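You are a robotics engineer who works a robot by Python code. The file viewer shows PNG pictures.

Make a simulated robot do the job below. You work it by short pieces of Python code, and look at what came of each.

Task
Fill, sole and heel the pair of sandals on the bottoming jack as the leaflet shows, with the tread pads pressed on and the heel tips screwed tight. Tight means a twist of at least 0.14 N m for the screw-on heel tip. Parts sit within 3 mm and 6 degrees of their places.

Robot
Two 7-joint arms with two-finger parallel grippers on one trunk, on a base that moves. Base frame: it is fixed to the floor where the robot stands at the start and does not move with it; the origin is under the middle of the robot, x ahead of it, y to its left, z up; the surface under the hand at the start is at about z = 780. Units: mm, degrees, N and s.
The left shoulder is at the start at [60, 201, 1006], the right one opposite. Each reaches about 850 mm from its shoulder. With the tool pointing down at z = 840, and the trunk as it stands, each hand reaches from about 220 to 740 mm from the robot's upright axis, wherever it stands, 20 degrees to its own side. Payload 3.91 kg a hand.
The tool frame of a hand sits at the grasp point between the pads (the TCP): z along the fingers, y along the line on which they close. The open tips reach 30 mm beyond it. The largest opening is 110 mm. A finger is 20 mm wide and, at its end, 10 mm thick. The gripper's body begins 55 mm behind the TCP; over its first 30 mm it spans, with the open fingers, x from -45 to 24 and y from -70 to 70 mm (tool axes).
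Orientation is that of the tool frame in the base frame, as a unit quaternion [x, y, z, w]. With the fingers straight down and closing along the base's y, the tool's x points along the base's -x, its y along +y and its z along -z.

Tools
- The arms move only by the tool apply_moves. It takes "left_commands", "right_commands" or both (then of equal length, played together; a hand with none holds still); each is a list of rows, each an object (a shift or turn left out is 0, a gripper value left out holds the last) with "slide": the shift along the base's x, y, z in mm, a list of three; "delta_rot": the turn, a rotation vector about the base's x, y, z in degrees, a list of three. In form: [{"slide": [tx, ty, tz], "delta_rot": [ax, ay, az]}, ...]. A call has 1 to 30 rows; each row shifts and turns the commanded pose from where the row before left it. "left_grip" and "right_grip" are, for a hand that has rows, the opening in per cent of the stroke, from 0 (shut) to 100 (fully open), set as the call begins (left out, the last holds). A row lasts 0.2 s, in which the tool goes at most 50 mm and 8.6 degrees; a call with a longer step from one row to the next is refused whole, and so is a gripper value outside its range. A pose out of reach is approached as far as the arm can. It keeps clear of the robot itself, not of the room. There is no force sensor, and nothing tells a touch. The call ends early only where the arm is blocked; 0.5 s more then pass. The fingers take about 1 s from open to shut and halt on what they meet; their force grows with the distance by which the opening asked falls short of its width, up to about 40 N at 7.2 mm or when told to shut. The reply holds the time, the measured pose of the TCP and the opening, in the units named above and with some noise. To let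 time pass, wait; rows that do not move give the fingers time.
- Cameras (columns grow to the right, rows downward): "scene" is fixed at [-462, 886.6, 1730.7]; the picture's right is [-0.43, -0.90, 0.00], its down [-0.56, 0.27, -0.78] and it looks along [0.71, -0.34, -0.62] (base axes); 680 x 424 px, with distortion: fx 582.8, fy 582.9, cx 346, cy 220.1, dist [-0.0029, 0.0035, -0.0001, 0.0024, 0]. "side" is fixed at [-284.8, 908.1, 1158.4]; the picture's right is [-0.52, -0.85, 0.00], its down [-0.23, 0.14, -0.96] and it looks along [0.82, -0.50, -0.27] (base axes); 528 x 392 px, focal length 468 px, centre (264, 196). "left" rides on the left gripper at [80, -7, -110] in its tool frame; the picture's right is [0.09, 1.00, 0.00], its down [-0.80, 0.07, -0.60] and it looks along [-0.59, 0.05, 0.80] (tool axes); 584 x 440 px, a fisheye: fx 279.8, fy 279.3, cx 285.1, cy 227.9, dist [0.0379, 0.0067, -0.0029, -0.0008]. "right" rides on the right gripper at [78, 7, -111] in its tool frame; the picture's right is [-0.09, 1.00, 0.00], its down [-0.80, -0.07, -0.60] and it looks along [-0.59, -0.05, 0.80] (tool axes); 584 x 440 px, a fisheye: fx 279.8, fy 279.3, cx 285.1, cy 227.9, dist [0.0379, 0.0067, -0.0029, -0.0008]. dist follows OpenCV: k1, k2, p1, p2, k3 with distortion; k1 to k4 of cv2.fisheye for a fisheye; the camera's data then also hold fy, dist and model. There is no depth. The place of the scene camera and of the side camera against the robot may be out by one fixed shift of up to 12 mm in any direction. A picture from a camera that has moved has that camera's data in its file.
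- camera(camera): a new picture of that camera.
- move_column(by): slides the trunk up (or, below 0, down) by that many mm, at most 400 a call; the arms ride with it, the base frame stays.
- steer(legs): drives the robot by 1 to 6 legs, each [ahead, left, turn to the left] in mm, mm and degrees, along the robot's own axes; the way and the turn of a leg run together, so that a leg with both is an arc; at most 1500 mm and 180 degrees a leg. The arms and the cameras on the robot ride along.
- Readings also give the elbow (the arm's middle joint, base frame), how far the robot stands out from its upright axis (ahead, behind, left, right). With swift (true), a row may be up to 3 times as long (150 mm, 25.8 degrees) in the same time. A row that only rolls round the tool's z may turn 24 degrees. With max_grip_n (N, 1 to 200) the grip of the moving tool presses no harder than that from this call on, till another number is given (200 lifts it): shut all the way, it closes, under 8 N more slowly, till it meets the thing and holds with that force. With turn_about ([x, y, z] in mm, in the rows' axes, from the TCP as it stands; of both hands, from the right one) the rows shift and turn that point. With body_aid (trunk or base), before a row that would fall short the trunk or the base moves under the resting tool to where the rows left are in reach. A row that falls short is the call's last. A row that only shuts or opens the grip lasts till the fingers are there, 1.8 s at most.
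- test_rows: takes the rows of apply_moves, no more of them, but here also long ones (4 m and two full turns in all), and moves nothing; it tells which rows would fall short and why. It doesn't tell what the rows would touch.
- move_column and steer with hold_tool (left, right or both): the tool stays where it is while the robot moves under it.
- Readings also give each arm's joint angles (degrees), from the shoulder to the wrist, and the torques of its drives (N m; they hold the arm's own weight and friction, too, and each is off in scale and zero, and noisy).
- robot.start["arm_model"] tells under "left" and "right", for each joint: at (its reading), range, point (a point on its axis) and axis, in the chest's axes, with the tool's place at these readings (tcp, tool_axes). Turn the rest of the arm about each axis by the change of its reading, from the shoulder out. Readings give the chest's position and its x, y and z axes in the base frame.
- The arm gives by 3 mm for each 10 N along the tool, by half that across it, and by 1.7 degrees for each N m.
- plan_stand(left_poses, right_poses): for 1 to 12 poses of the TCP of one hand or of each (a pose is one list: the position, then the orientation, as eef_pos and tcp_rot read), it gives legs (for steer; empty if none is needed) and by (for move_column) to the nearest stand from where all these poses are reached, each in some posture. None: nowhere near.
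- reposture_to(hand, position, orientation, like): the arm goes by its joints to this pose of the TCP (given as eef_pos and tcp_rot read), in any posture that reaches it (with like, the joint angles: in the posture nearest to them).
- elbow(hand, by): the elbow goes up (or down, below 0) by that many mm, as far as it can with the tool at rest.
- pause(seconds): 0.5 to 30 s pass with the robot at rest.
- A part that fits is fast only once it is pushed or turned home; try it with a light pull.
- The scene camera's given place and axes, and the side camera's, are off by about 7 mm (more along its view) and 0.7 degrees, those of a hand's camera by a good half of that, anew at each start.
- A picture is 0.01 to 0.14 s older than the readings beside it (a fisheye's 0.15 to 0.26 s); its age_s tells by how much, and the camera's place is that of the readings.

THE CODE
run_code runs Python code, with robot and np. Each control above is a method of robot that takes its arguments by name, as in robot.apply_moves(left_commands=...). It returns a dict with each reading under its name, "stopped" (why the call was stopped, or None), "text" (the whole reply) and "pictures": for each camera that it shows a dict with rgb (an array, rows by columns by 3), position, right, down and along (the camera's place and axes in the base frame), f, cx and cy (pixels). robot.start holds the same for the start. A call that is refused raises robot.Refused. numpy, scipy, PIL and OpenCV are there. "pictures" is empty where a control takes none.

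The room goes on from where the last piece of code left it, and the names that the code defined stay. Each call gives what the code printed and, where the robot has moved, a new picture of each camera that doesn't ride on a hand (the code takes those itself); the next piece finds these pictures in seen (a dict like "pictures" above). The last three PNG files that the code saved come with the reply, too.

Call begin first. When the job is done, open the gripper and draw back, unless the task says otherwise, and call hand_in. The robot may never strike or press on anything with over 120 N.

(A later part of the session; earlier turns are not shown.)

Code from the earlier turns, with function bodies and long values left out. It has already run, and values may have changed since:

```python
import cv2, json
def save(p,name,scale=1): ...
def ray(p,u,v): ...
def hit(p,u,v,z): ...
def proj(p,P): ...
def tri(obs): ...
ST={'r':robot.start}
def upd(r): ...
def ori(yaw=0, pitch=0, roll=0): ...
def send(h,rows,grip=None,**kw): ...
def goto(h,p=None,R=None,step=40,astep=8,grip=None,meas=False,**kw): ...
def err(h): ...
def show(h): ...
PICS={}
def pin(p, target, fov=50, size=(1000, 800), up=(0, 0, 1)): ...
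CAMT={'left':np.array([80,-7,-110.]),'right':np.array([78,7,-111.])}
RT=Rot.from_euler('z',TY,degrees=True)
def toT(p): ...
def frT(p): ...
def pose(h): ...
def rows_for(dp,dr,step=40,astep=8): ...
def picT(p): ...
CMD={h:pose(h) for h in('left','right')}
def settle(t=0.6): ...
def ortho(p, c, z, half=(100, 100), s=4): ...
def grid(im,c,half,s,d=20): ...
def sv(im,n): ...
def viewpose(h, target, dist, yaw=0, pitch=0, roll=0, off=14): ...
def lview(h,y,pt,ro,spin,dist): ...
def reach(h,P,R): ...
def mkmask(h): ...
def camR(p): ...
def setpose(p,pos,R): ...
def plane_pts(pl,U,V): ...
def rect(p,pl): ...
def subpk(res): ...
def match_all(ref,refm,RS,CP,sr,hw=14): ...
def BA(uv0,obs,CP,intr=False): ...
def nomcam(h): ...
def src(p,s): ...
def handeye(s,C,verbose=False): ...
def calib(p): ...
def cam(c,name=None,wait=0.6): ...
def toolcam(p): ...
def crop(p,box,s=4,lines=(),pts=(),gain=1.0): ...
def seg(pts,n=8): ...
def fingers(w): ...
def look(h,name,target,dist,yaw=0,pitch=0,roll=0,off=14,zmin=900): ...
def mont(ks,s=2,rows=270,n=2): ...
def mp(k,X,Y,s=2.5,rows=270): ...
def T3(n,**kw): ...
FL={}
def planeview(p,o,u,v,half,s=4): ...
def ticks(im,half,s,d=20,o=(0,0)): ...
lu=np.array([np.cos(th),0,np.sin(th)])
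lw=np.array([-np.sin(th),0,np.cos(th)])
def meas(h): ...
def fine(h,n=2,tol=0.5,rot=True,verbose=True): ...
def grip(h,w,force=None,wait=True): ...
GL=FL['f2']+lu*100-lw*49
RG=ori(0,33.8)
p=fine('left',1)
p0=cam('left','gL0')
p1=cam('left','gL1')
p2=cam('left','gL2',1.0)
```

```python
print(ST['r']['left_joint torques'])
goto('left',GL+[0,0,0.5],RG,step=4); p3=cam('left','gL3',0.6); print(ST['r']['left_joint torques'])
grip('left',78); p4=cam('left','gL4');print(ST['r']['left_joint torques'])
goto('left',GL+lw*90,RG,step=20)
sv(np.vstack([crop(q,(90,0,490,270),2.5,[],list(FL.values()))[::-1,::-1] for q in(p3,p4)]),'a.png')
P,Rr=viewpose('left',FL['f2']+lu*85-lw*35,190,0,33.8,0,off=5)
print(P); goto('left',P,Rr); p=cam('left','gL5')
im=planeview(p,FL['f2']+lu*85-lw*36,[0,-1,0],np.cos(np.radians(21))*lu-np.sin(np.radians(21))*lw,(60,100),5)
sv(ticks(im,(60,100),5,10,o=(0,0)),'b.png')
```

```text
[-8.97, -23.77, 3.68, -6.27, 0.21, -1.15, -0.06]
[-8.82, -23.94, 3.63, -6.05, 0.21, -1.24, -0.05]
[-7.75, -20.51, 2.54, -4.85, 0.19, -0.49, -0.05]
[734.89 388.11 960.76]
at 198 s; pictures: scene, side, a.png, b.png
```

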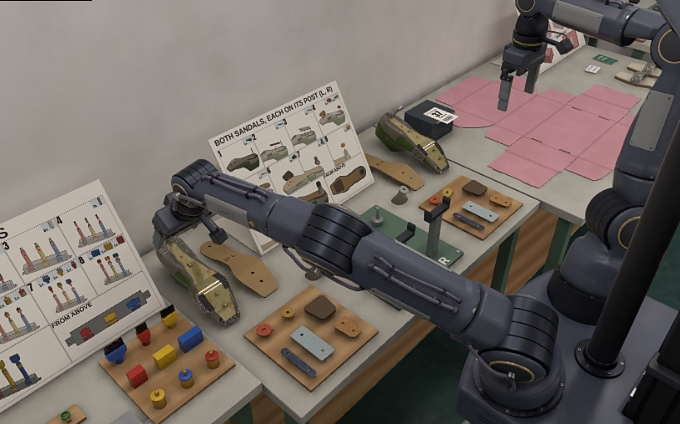

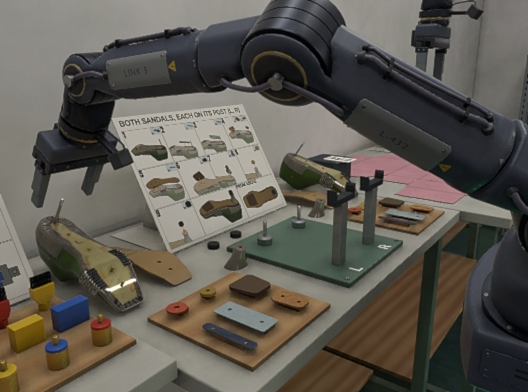

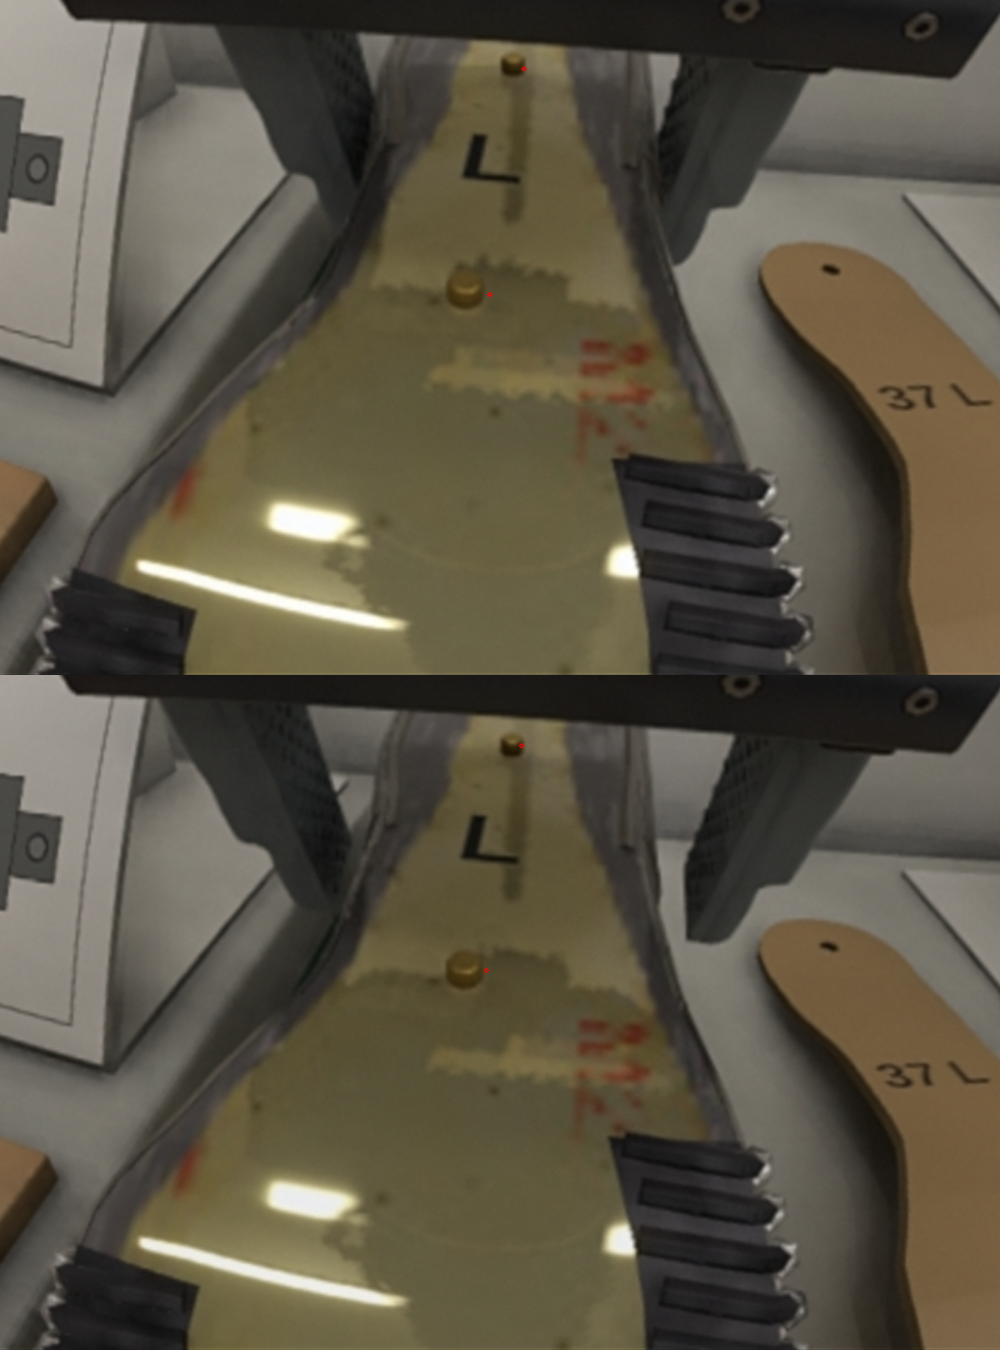

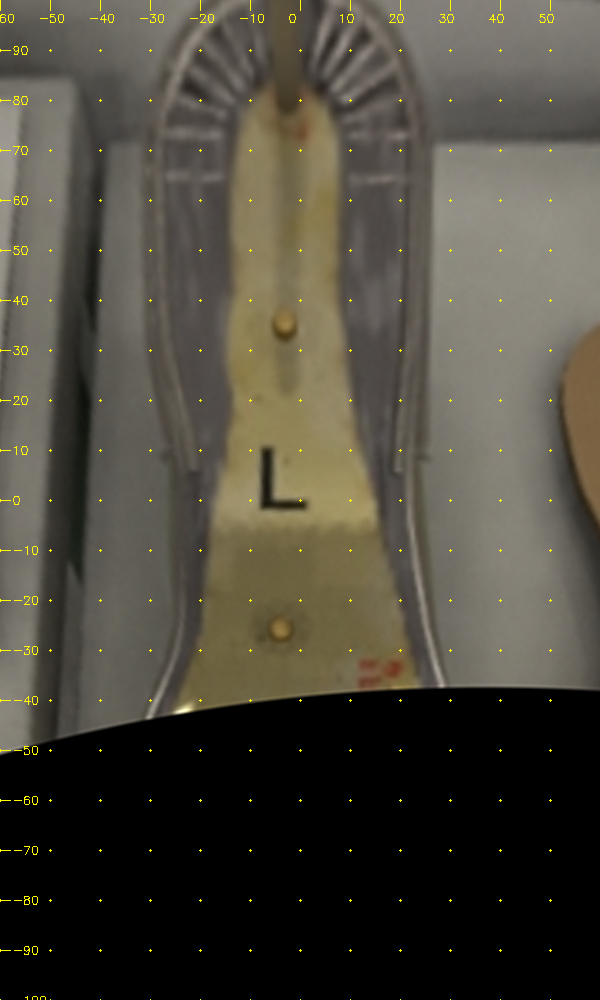

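```python
GL=FL['f2']+lu*78-lw*47;GL[1]=383.0
goto('left',GL+lw*60,RG,step=25); fine('left',1)
goto('left',GL,RG,step=15); p0=cam('left','gL0'); print(p0['T'][0]-GL,ST['r']['left_joint torques'])
print(grip('left',0)); p1=cam('left','gL1'); print(p1['T'][0]-GL,p1['w'])
goto('left',GL+[0,0,25],RG,step=6); p2=cam('left','gL2',1.5); print(p2['w'],p2['T'][0]-CMD['left'][0],ST['r']['left_joint torques'])
sv(np.vstack([crop(q,(90,0,490,270),2)[::-1,::-1] for q in(p0,p1,p2)]),'a.png')
```

```text
left fine err [-0.76  0.11  0.31] [-0.12 -0.14  0.18]
[-1.83 -0.45 -0.79] [-7.51, -20.1, 2.84, -4.37, 0.16, -0.54, -0.01]
60.3
[-0.91 -0.33 -0.53] 60.3
60.3 [-1.48 -0.68 -0.16] [-8.54, -23.38, 4.07, -6.47, 0.17, -1.24, -0.06]
at 208 s; pictures: scene, side, a.png
```

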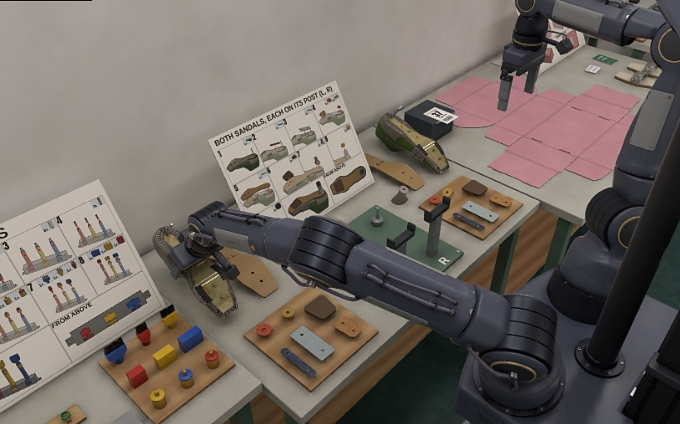

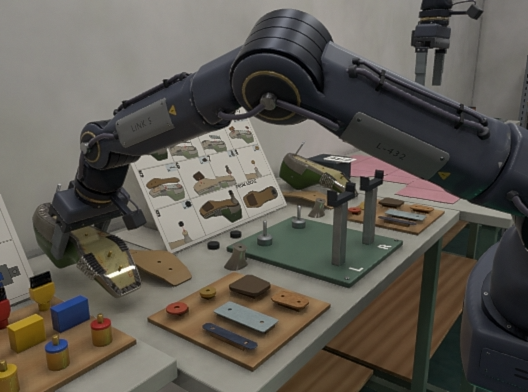

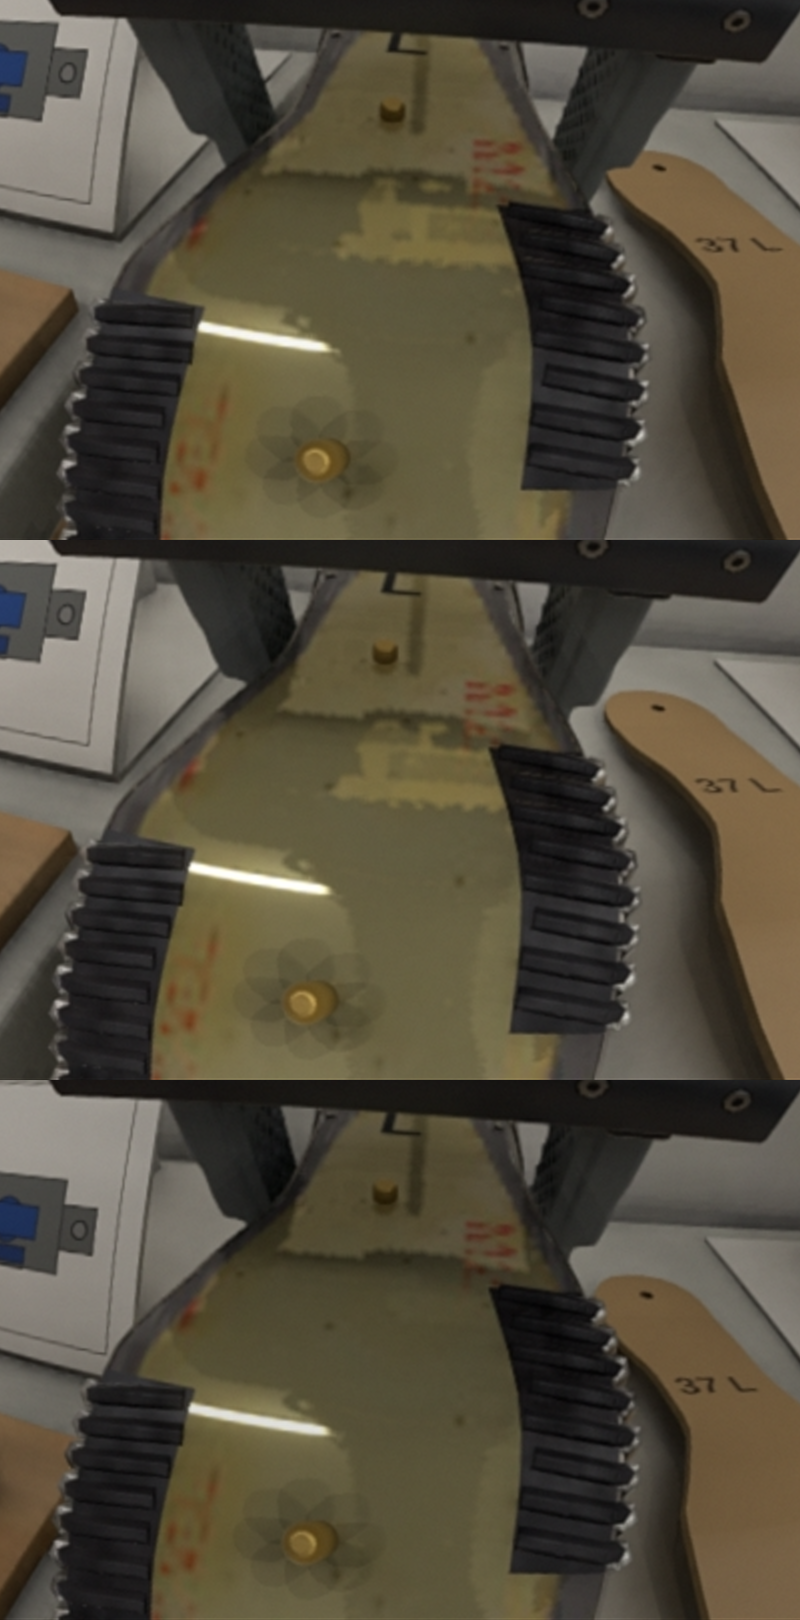

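```python
goto('left',[680,375,960],RG,step=15)
goto('left',[520,330,1100],ori(0,0),step=20,astep=3)
print(reach('left',[470,170,1200],ori(0,0)))
goto('left',[470,170,1200],ori(0,0),step=20,astep=3); p3=cam('left','gL3')
HT=np.array([525,170,1110.])
P,Rr=viewpose('right',HT,240,65,105,0);print(P,P+Rr.apply(CAMT['right']),reach('right',P,Rr))
sv(np.vstack([crop(q,(90,0,490,270),2)[::-1,::-1] for q in(p2,p3)]),'a.png')
```

```text
(True, 'every row is in reach')
[ 479.41   55.68 1097.72] [436.29 -20.24 993.65] (True, 'every row is in reach')
at 216 s; pictures: scene, side, a.png
```

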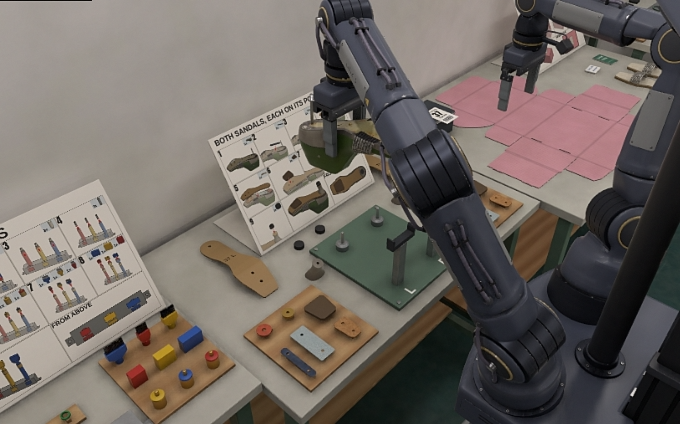

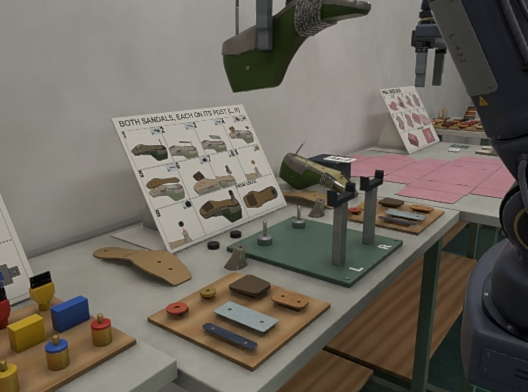

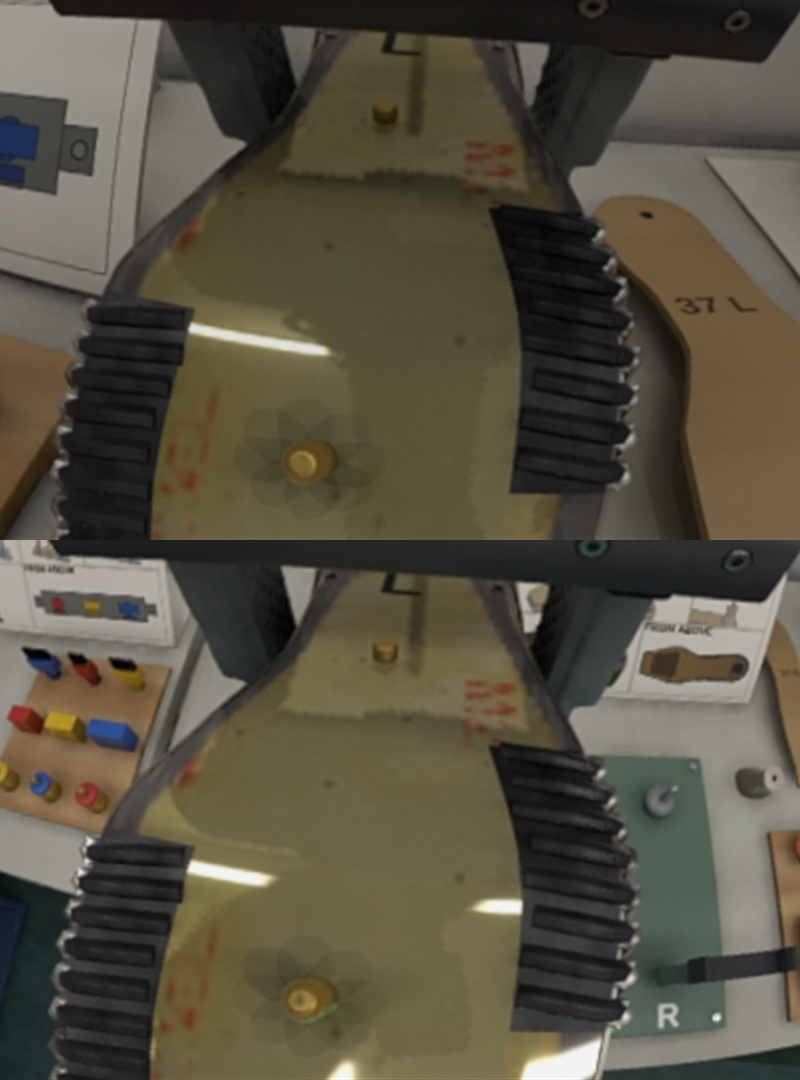

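```python
goto('right',[450,-100,1140],Rr); show('right')
goto('right',P,Rr); q=cam('right','uL0'); show('right'); print(ST['r']['right_elbow'])
sv(crop(q,(90,0,490,290),3.5,gain=1.5)[::-1,::-1].copy(),'a.png')
```

```text
right p [ 448.11 -100.95 1141.6 ] err [-1.89 -0.95  1.6 ] [ 0.2  -0.26  0.26] w 110.1 q [-111.8, -74.6, -77.0, 120.5, -7.6, 13.2, -71.1]
right p [ 466.16   -1.83 1112.8 ] err [-13.25 -57.51  15.08] [-0.01 -0.17  0.26] w 110.1 q [-129.4, -76.9, -89.0, 120.1, -30.5, -3.7, -56.0]
[390.1, -172.8, 991.2]
at 222 s; pictures: scene, side, a.png
```

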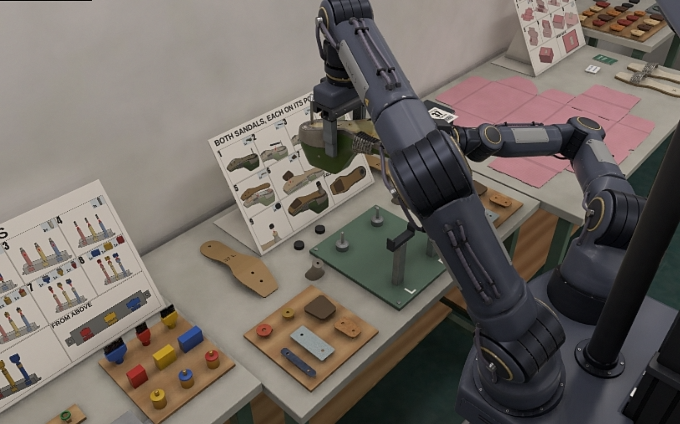

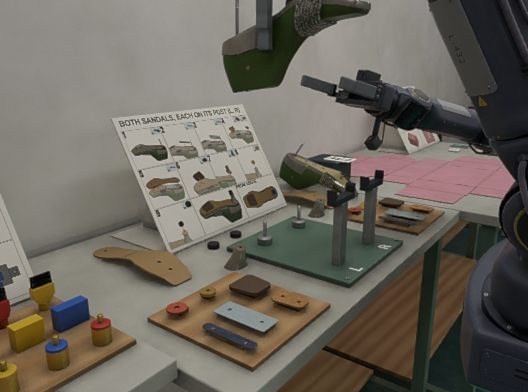

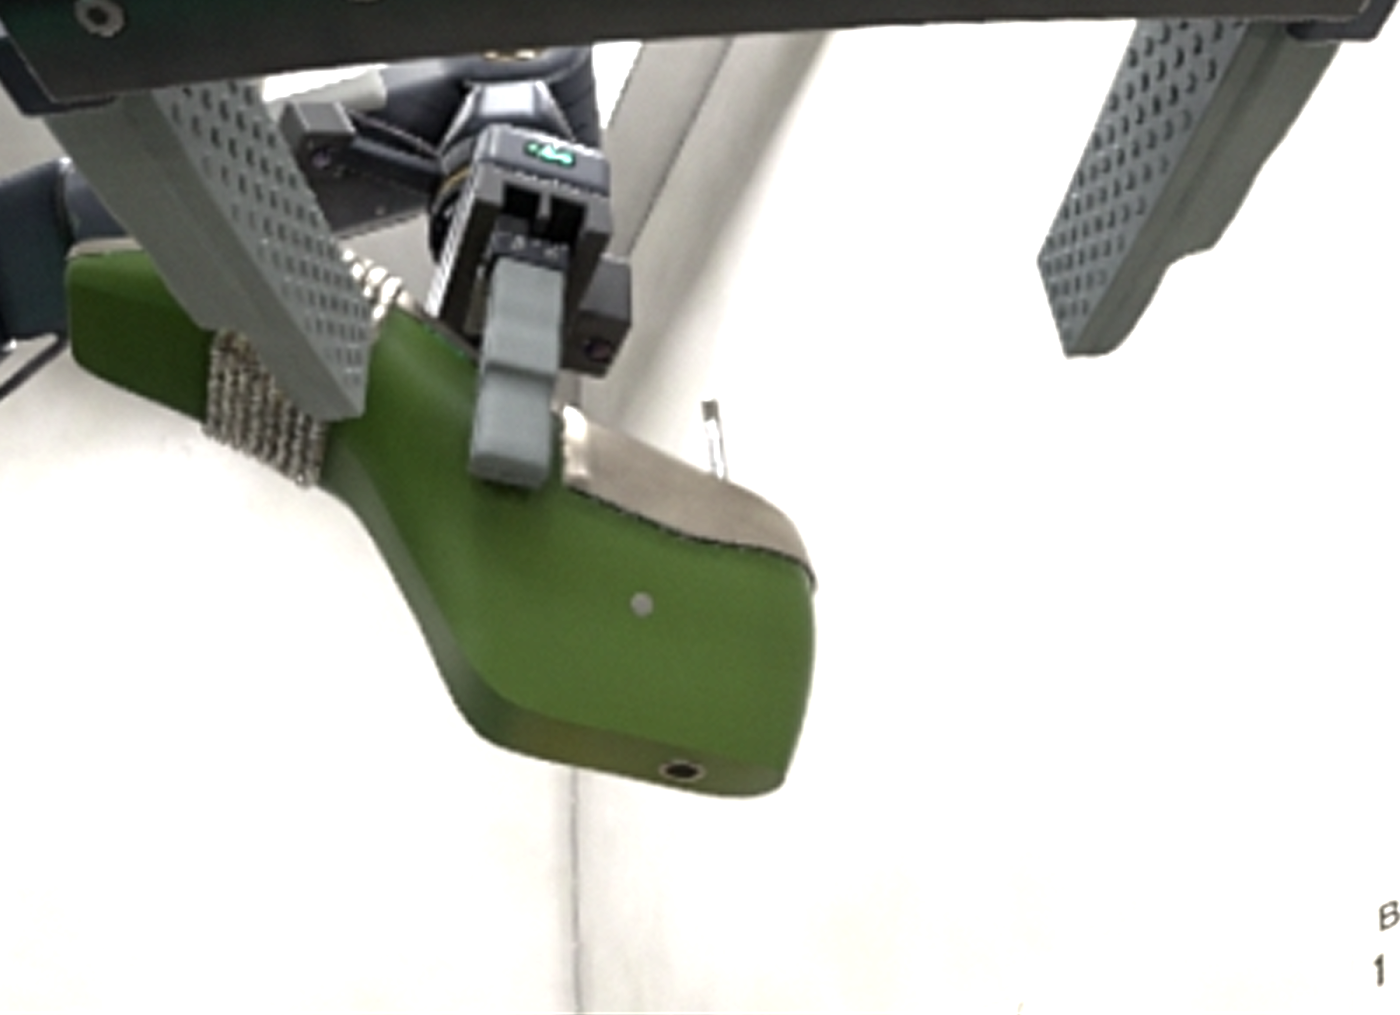

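```python
print(ST['r']['text'][:300])
def goto(h,p=None,R=None,step=40,astep=8,grip=None,**kw):
    p0,R0=CMD[h]
    p=p0 if p is None else np.array(p,float); R=R0 if R is None else R
    r=send(h,rows_for(p-p0,(R*R0.inv()).as_rotvec(degrees=True),step,astep),grip,**kw)
    CMD[h]=(p,R); e=err(h)
    if r.get('stopped') or np.linalg.norm(e[0])>9 or np.linalg.norm(e[1])>3:
        print(r['text']); settle(); CMD[h]=pose(h); raise RuntimeError('short %s %s'%e)
    return r
CMD['right']=pose('right')
def both(name,obs,holder):
    q=cam(obs); p=cam(holder,wait=0); q['other']=p; PICS[name]=q; return q
def inframe(p,T):
    P,R=T; return setpose(p,R.inv().apply(p['position']-P),R.inv()*camR(p))
both('uL0','right','left')
for i,(P,y) in enumerate([([470,150,1245],0),([470,170,1230],-45),([470,170,1230],40)]):
    goto('left',P,ori(y,0),step=20,astep=4); both('uL%d'%(i+1),'right','left')
goto('left',[470,170,1200],ori(0,0),step=20,astep=4)
sv(mont(['uL0','uL1'],2.5,rows=290,n=1),'a.png');sv(mont(['uL2','uL3'],2.5,rows=290,n=1),'b.png')
```

```text
clock: 221.9
left_eef_pos: [341.0, 491.8, 1202.2]
left_tcp_rot: [-0.187, 0.982, 0.002, 0.003]
left_gripper_width: 60.3
left_joint angles: [-6.7, 24.5, 27.7, 57.1, -30.1, 109.8, 25.1]
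left_joint torques: [-5.79, -13.19, 2.67, -6.07, 0.15, 0.12, -0.05]
left_elbow: [46.0, 507.5, 1301.7]
right_eef_pos:
at 236 s; pictures: scene, side, a.png, b.png
```

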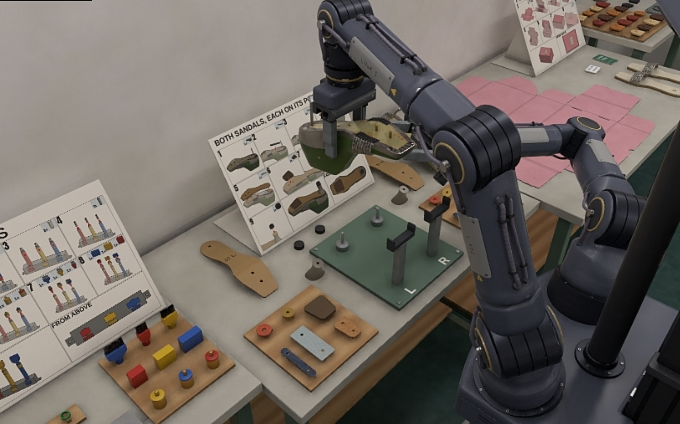

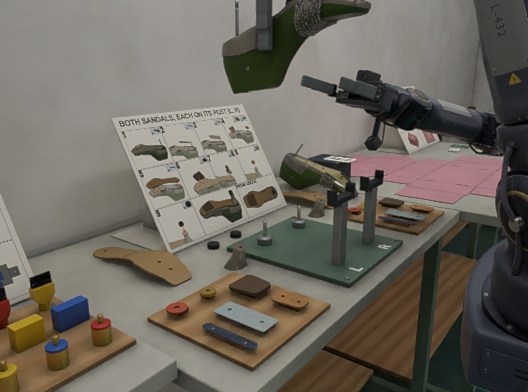

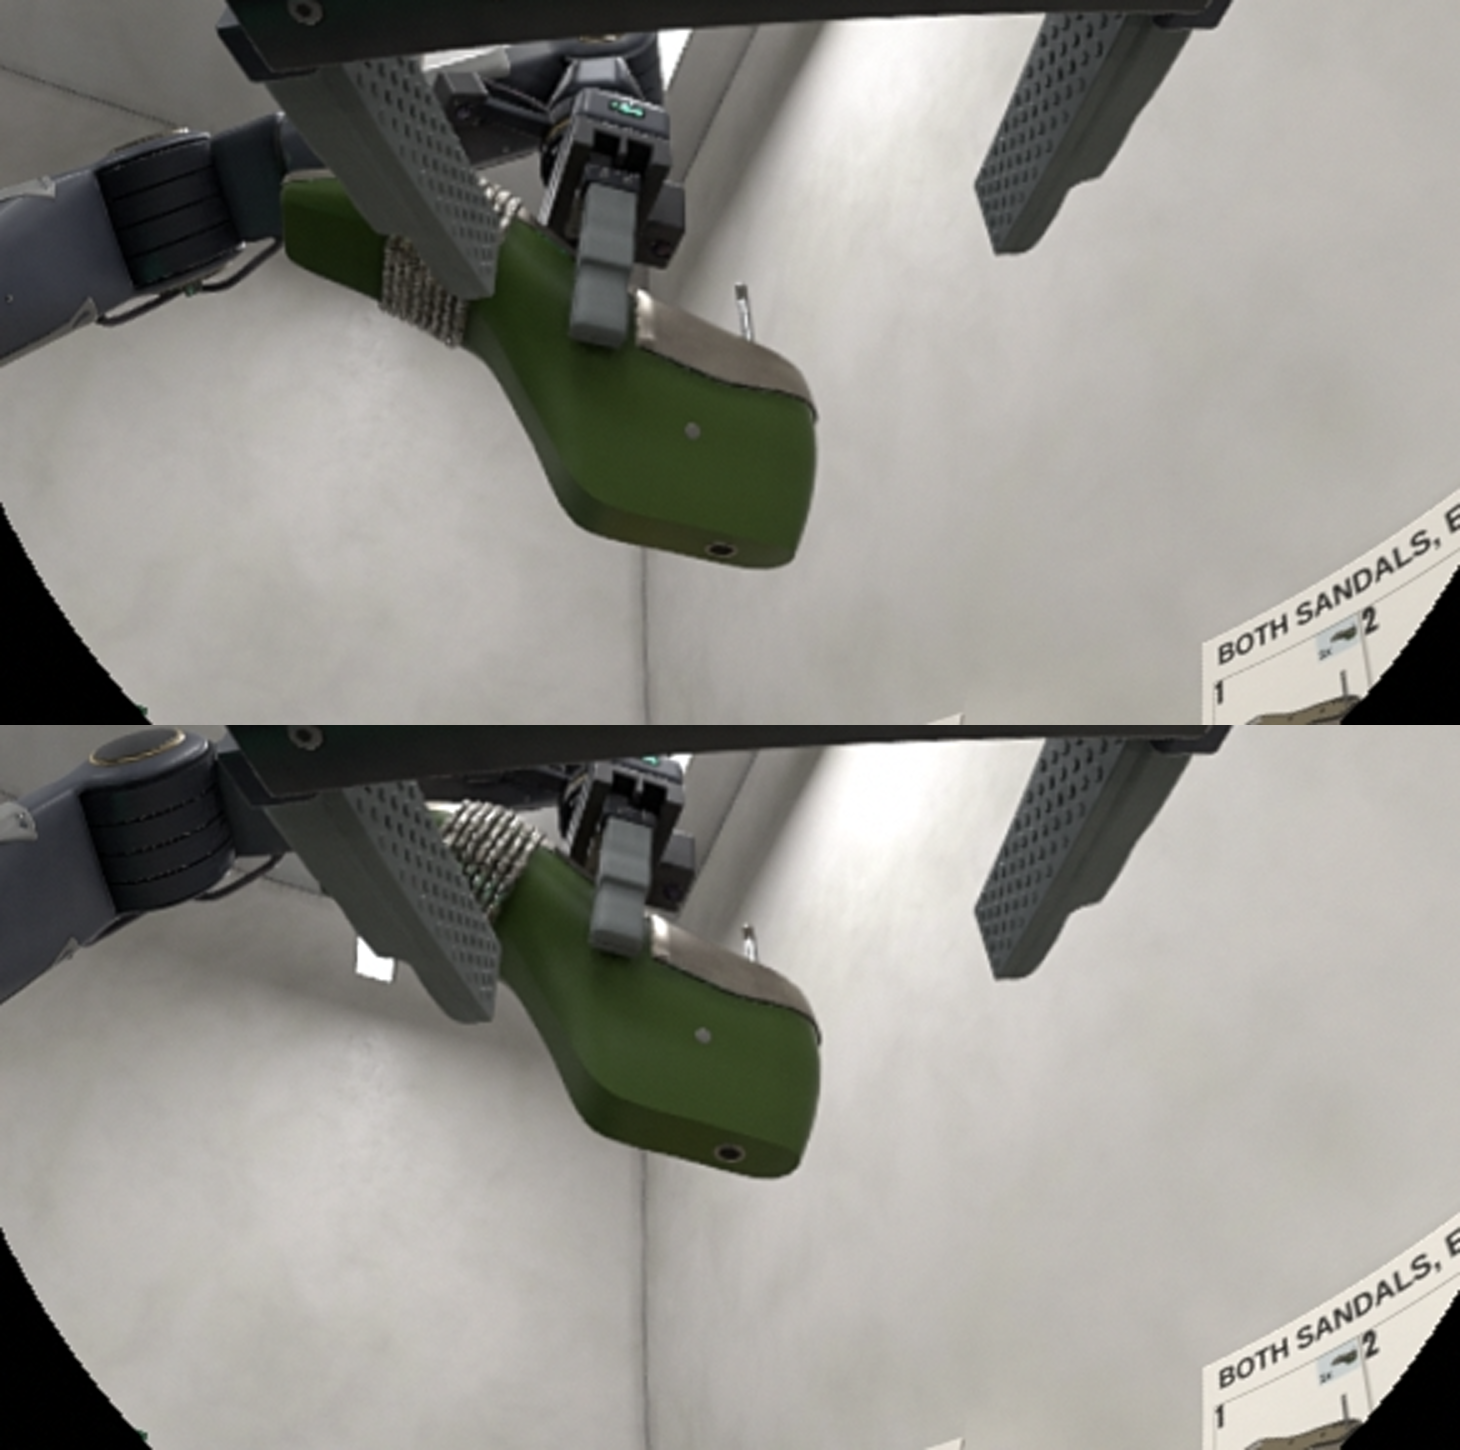

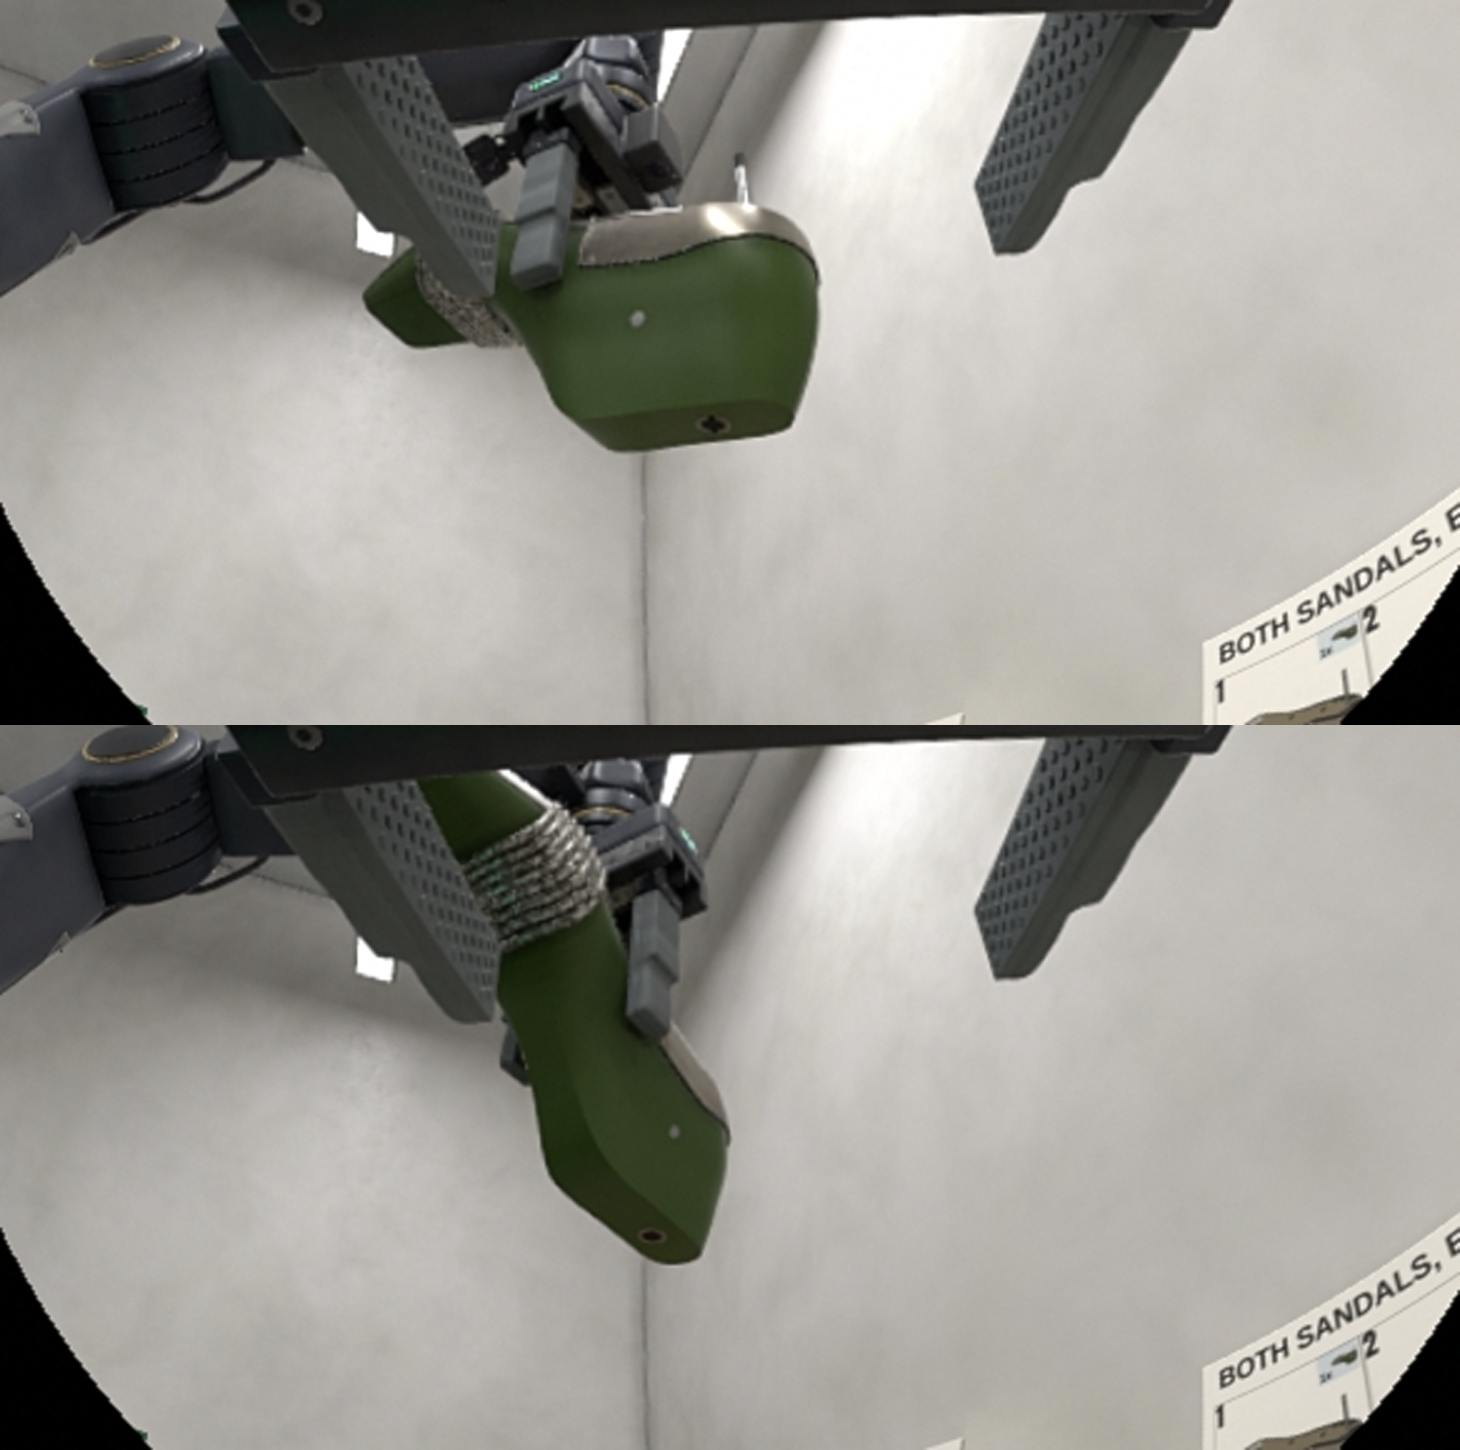

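```python
def TH(n,rows=290,**kw):
    o=[]
    for k,v in kw.items():
        p,u,v=mp(k,*v,rows=rows); o.append((inframe(p,p['other']['T']),u,v))
    Xp,e=tri(o);print(n,Xp,e);return Xp
holeT=TH('hole',uL0=(720.5,549.5),uL1=(730,1153),uL2=(712,425),uL3=(651.5,1236))
rodT=TH('rod',uL0=(741,286),uL1=(749,928),uL2=(739,156))
dotT=TH('dot',uL0=(692,431),uL1=(703,1035),uL2=(637,319),uL3=(674,1132))
# pegs in the holder's camera
t=toolcam(PICS['gL3'])
def cp(X,Y,box,s): # flipped crop coords -> raw
    x0,y0,x1,y1=box; return x0+((x1-x0)*s-1-X)/s, y0+((y1-y0)*s-1-Y)/s
f2T=hit(t,*cp(299,999-540,(90,0,490,270),2),-47.5); w1T=hit(t,*cp(385,649-540,(90,0,490,270),2),-26.5)
print(f2T,w1T)
for n,v in(('hole',holeT),('rod',rodT),('dot',dotT)): print(n,v-f2T)
ph=PICS['uL1'];ph=inframe(ph,ph['other']['T'])
sv(ticks(planeview(ph,holeT,[1,0,0],[0,1,0],(40,25),12),(40,25),12,5),'a.png')
```

```text
hole [-59.91   0.67  92.41] [[-0.1, 0.8], [-0.1, -0.8], [0.2, -0.1], [0.0, 0.1]]
rod [-81.3    1.88 -49.06] [[-0.1, 0.5], [0.0, -0.5], [0.1, -0.0]]
dot [-41.76 -22.6   54.49] [[-0.1, 0.9], [-0.4, -1.1], [0.4, -0.1], [0.2, 0.2]]
[ 76.04   5.17 -47.5 ] [ 16.68   3.39 -26.5 ]
hole [-135.95   -4.49  139.91]
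rod [-157.34   -3.29   -1.56]
dot [-117.8   -27.77  101.99]
at 236 s; pictures: a.png
```

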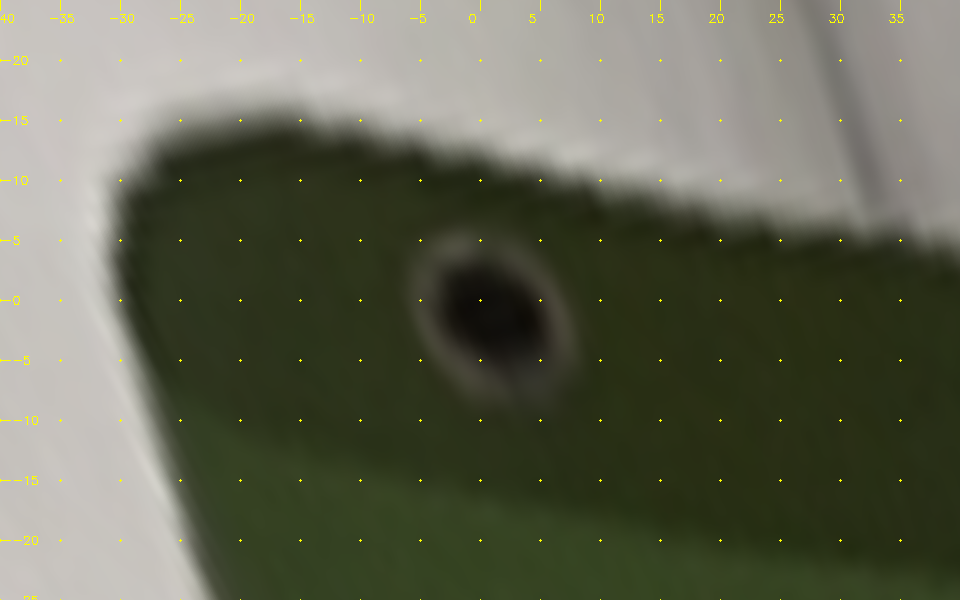

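```python
goto('right',[440,-130,1140]); 
r=upd(robot.reposture_to(hand='right',position=frT([430,-260,1130]).tolist(),orientation=(RT*ori(20,10)).as_quat().tolist(),like=[-30,15,-15,85,10,85,10]))
settle(); CMD['right']=pose('right'); show('right'); print(toT(ST['r']['right_elbow']))
SPL=np.array([578.4,59.7,839.5]);SPR=np.array([578.1,-70.5,839.9])
P,Rr=viewpose('right',SPL+[0,0,10],270,80,50,0,off=16);print(P,P+Rr.apply(CAMT['right']),reach('right',P,Rr))
```

```text
right p [ 429.83 -259.02 1129.6 ] err [0. 0. 0.] [0. 0. 0.] w 110.1 q [-31.3, 4.5, -25.7, 86.8, -15.4, 81.3, -14.8]
[  82.24 -304.35 1327.2 ]
[565.93 -51.31 947.72] [ 535.57 -183.21  959.32] (True, 'every row is in reach')
at 243 s; pictures: scene, side
```

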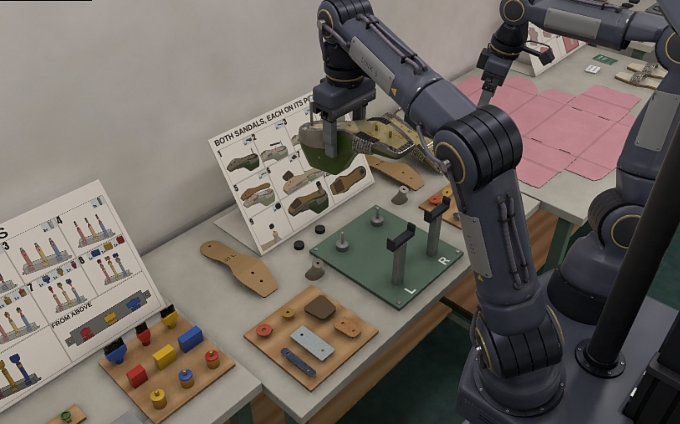

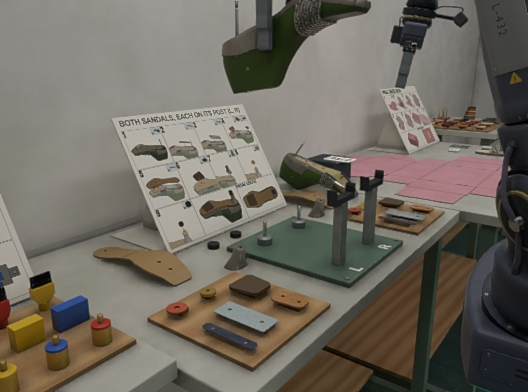

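```python
RL=ori(1.0,0)
def place_pose(local,world,R): return np.array(world,float)-R.apply(local)
PL_=place_pose(holeT,SPL,RL); print(PL_)
goto('left',PL_+[0,0,120],RL,step=20,astep=3)
goto('left',PL_+[0,0,10],RL,step=15); fine('left',2)
goto('right',P+[-20,-60,80],Rr); goto('right',P,Rr); show('right'); print(toT(ST['r']['right_elbow']))
both('sA','right','left')
P2,R2=viewpose('right',SPL+[0,0,10],300,48,40,0,off=16);print(P2,P2+R2.apply(CAMT['right']))
def zoomat(p,X,hw=50,s=8,lines=(),pts=(),gain=1.0,hh=None):
    u,v=proj(p,X);hh=hh or hw;return crop(p,(u-hw,v-hh,u+hw,v+hh),s,lines,pts,gain)[::-1,::-1].copy()
def W(T,l): return T[0]+T[1].apply(l)
q=PICS['sA'];T=q['other']['T']
sv(zoomat(q,SPL+[0,0,20],70,7,[],[SPL,W(T,holeT),W(T,dotT)],1.4),'a.png'); sv(mont(['sA'],2.5,290,1),'b.png')
```

```text
[518.51  57.98 931.91]
left fine err [-0.38  0.76  0.53] [0.31 0.13 0.12]
right p [565.03 -51.74 949.  ] err [-0.9  -0.43  1.28] [ 0.05  0.46 -0.29] w 110.1 q [-6.5, 40.9, -6.1, 84.8, 42.8, 53.0, -105.0]
[ 282.33 -262.68 1254.3 ]
[504.91 -32.39 982.36] [ 411.98 -125.13 1017.26]
at 255 s; pictures: scene, side, a.png, b.png
```

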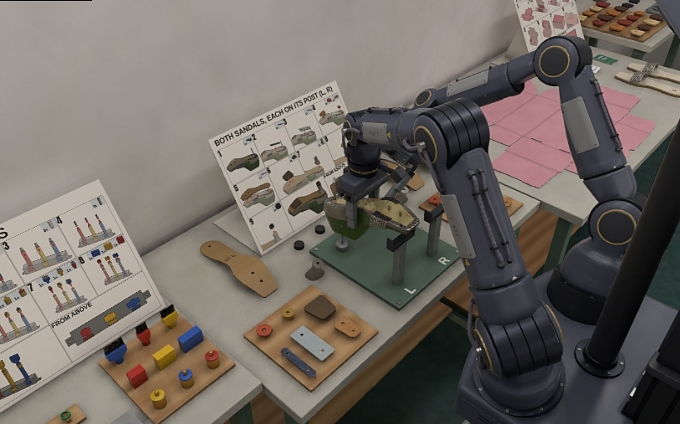

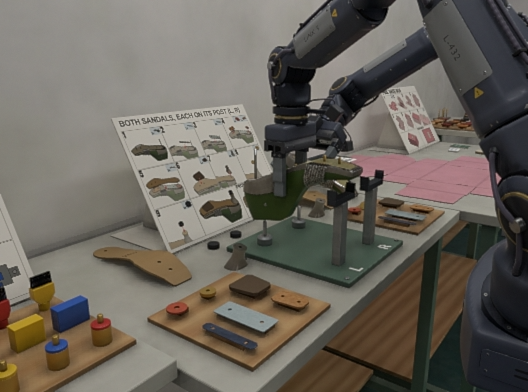

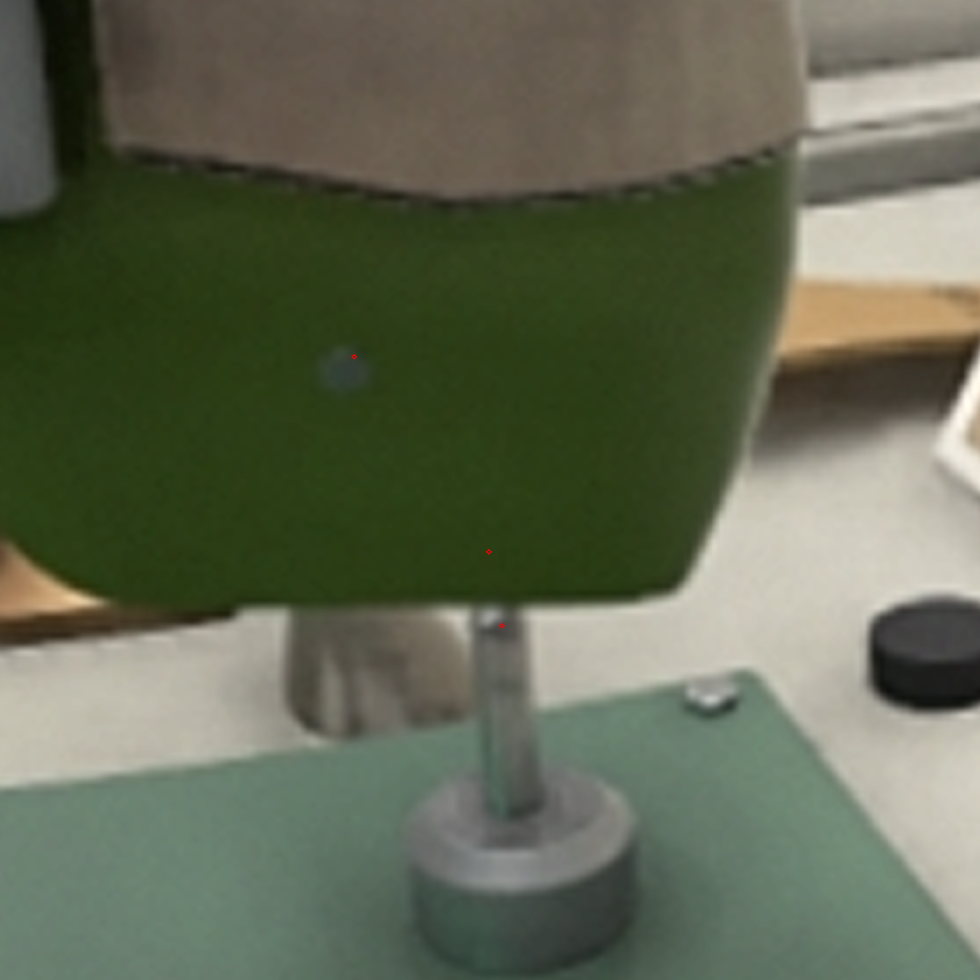

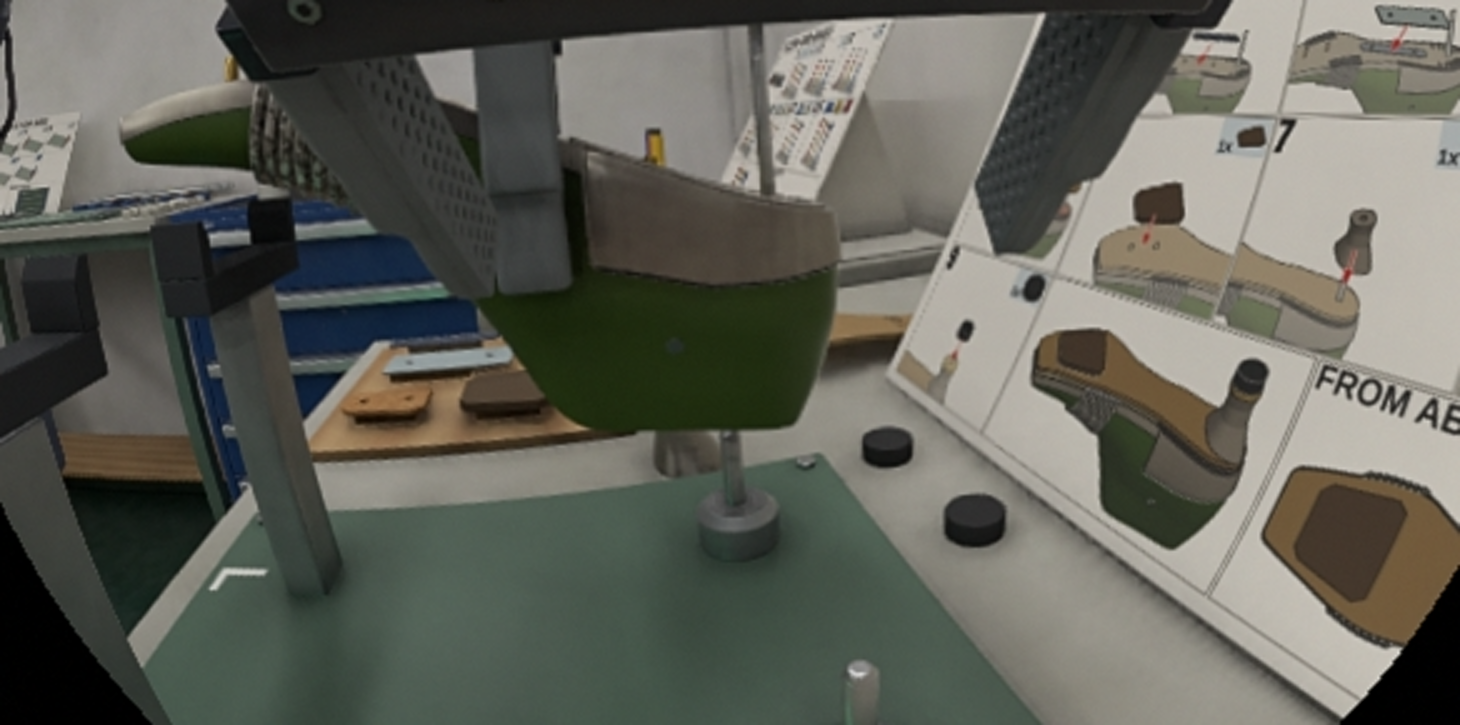

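```python
def track(pa,pb,uv,hw=12,sr=10):
    a=cv2.cvtColor(pa['rgb'],cv2.COLOR_RGB2GRAY);b=cv2.cvtColor(pb['rgb'],cv2.COLOR_RGB2GRAY)
    x,y=int(round(uv[0])),int(round(uv[1]))
    y0=max(0,y-hw-sr);x0=max(0,x-hw-sr)
    r=subpk(cv2.matchTemplate(b[y0:y+hw+sr+1,x0:x+hw+sr+1],a[y-hw:y+hw+1,x-hw:x+hw+1],cv2.TM_CCOEFF_NORMED))
    return None if r is None else np.array([x0+r[0]+hw-x,y0+r[1]+hw-y,r[2]])
ref=PICS['gL3']
for nm,pb in [('gL2',PICS['gL2'])]+[(k,PICS[k]['other']) for k in('uL0','uL1','uL2','uL3','sA')]:
    print(nm,[track(ref,pb,uv) for uv in(proj(t,f2T),proj(t,w1T),(228,28),(240,165))])
goto('right',P2+[0,-25,10],R2); show('right');q=both('sB','right','left');T=q['other']['T']
sv(zoomat(q,SPL+[0,0,20],70,7,[],[SPL,W(T,holeT),W(T,dotT)],1.4),'a.png'); sv(mont(['sB'],2.5,290,1),'b.png')
```

```text
gL2 [array([-0.24, -0.47,  0.85]), array([-0.04, -0.28,  0.65]), array([ 0.38, -1.18,  0.95]), array([-0.03, -0.92,  0.99])]
uL0 [array([0.1 , 0.95, 0.99]), array([-0.03,  0.25,  0.97]), array([-0.17,  0.7 ,  0.99]), array([-0.06,  0.6 ,  0.99])]
uL1 [array([0.39, 1.53, 0.94]), array([-0.04,  0.38,  0.96]), array([-0.28,  0.95,  0.99]), array([0.02, 0.86, 1.  ])]
uL2 [array([0.81, 1.9 , 0.73]), array([-0.14,  0.47,  0.84]), array([-0.04,  0.79,  0.93]), array([0.03, 1.04, 0.98])]
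uL3 [array([0.71, 2.53, 0.86]), array([0.16, 0.42, 0.71]), array([-0.38,  1.76,  0.97]), array([0.02, 1.5 , 0.97])]
sA [array([1.08, 6.44, 0.9 ]), array([-0.13,  1.8 ,  0.85]), array([-1.33,  4.44,  0.98]), array([-0.06,  3.64,  0.96])]
right p [505.34 -59.61 992.5 ] err [ 0.44 -2.23  0.14] [ 0.11  0.32 -0.28] w 110.1 q [-33.6, 22.4, -23.8, 107.4, 30.2, 27.2, -62.8]
at 257 s; pictures: scene, side, a.png, b.png
```

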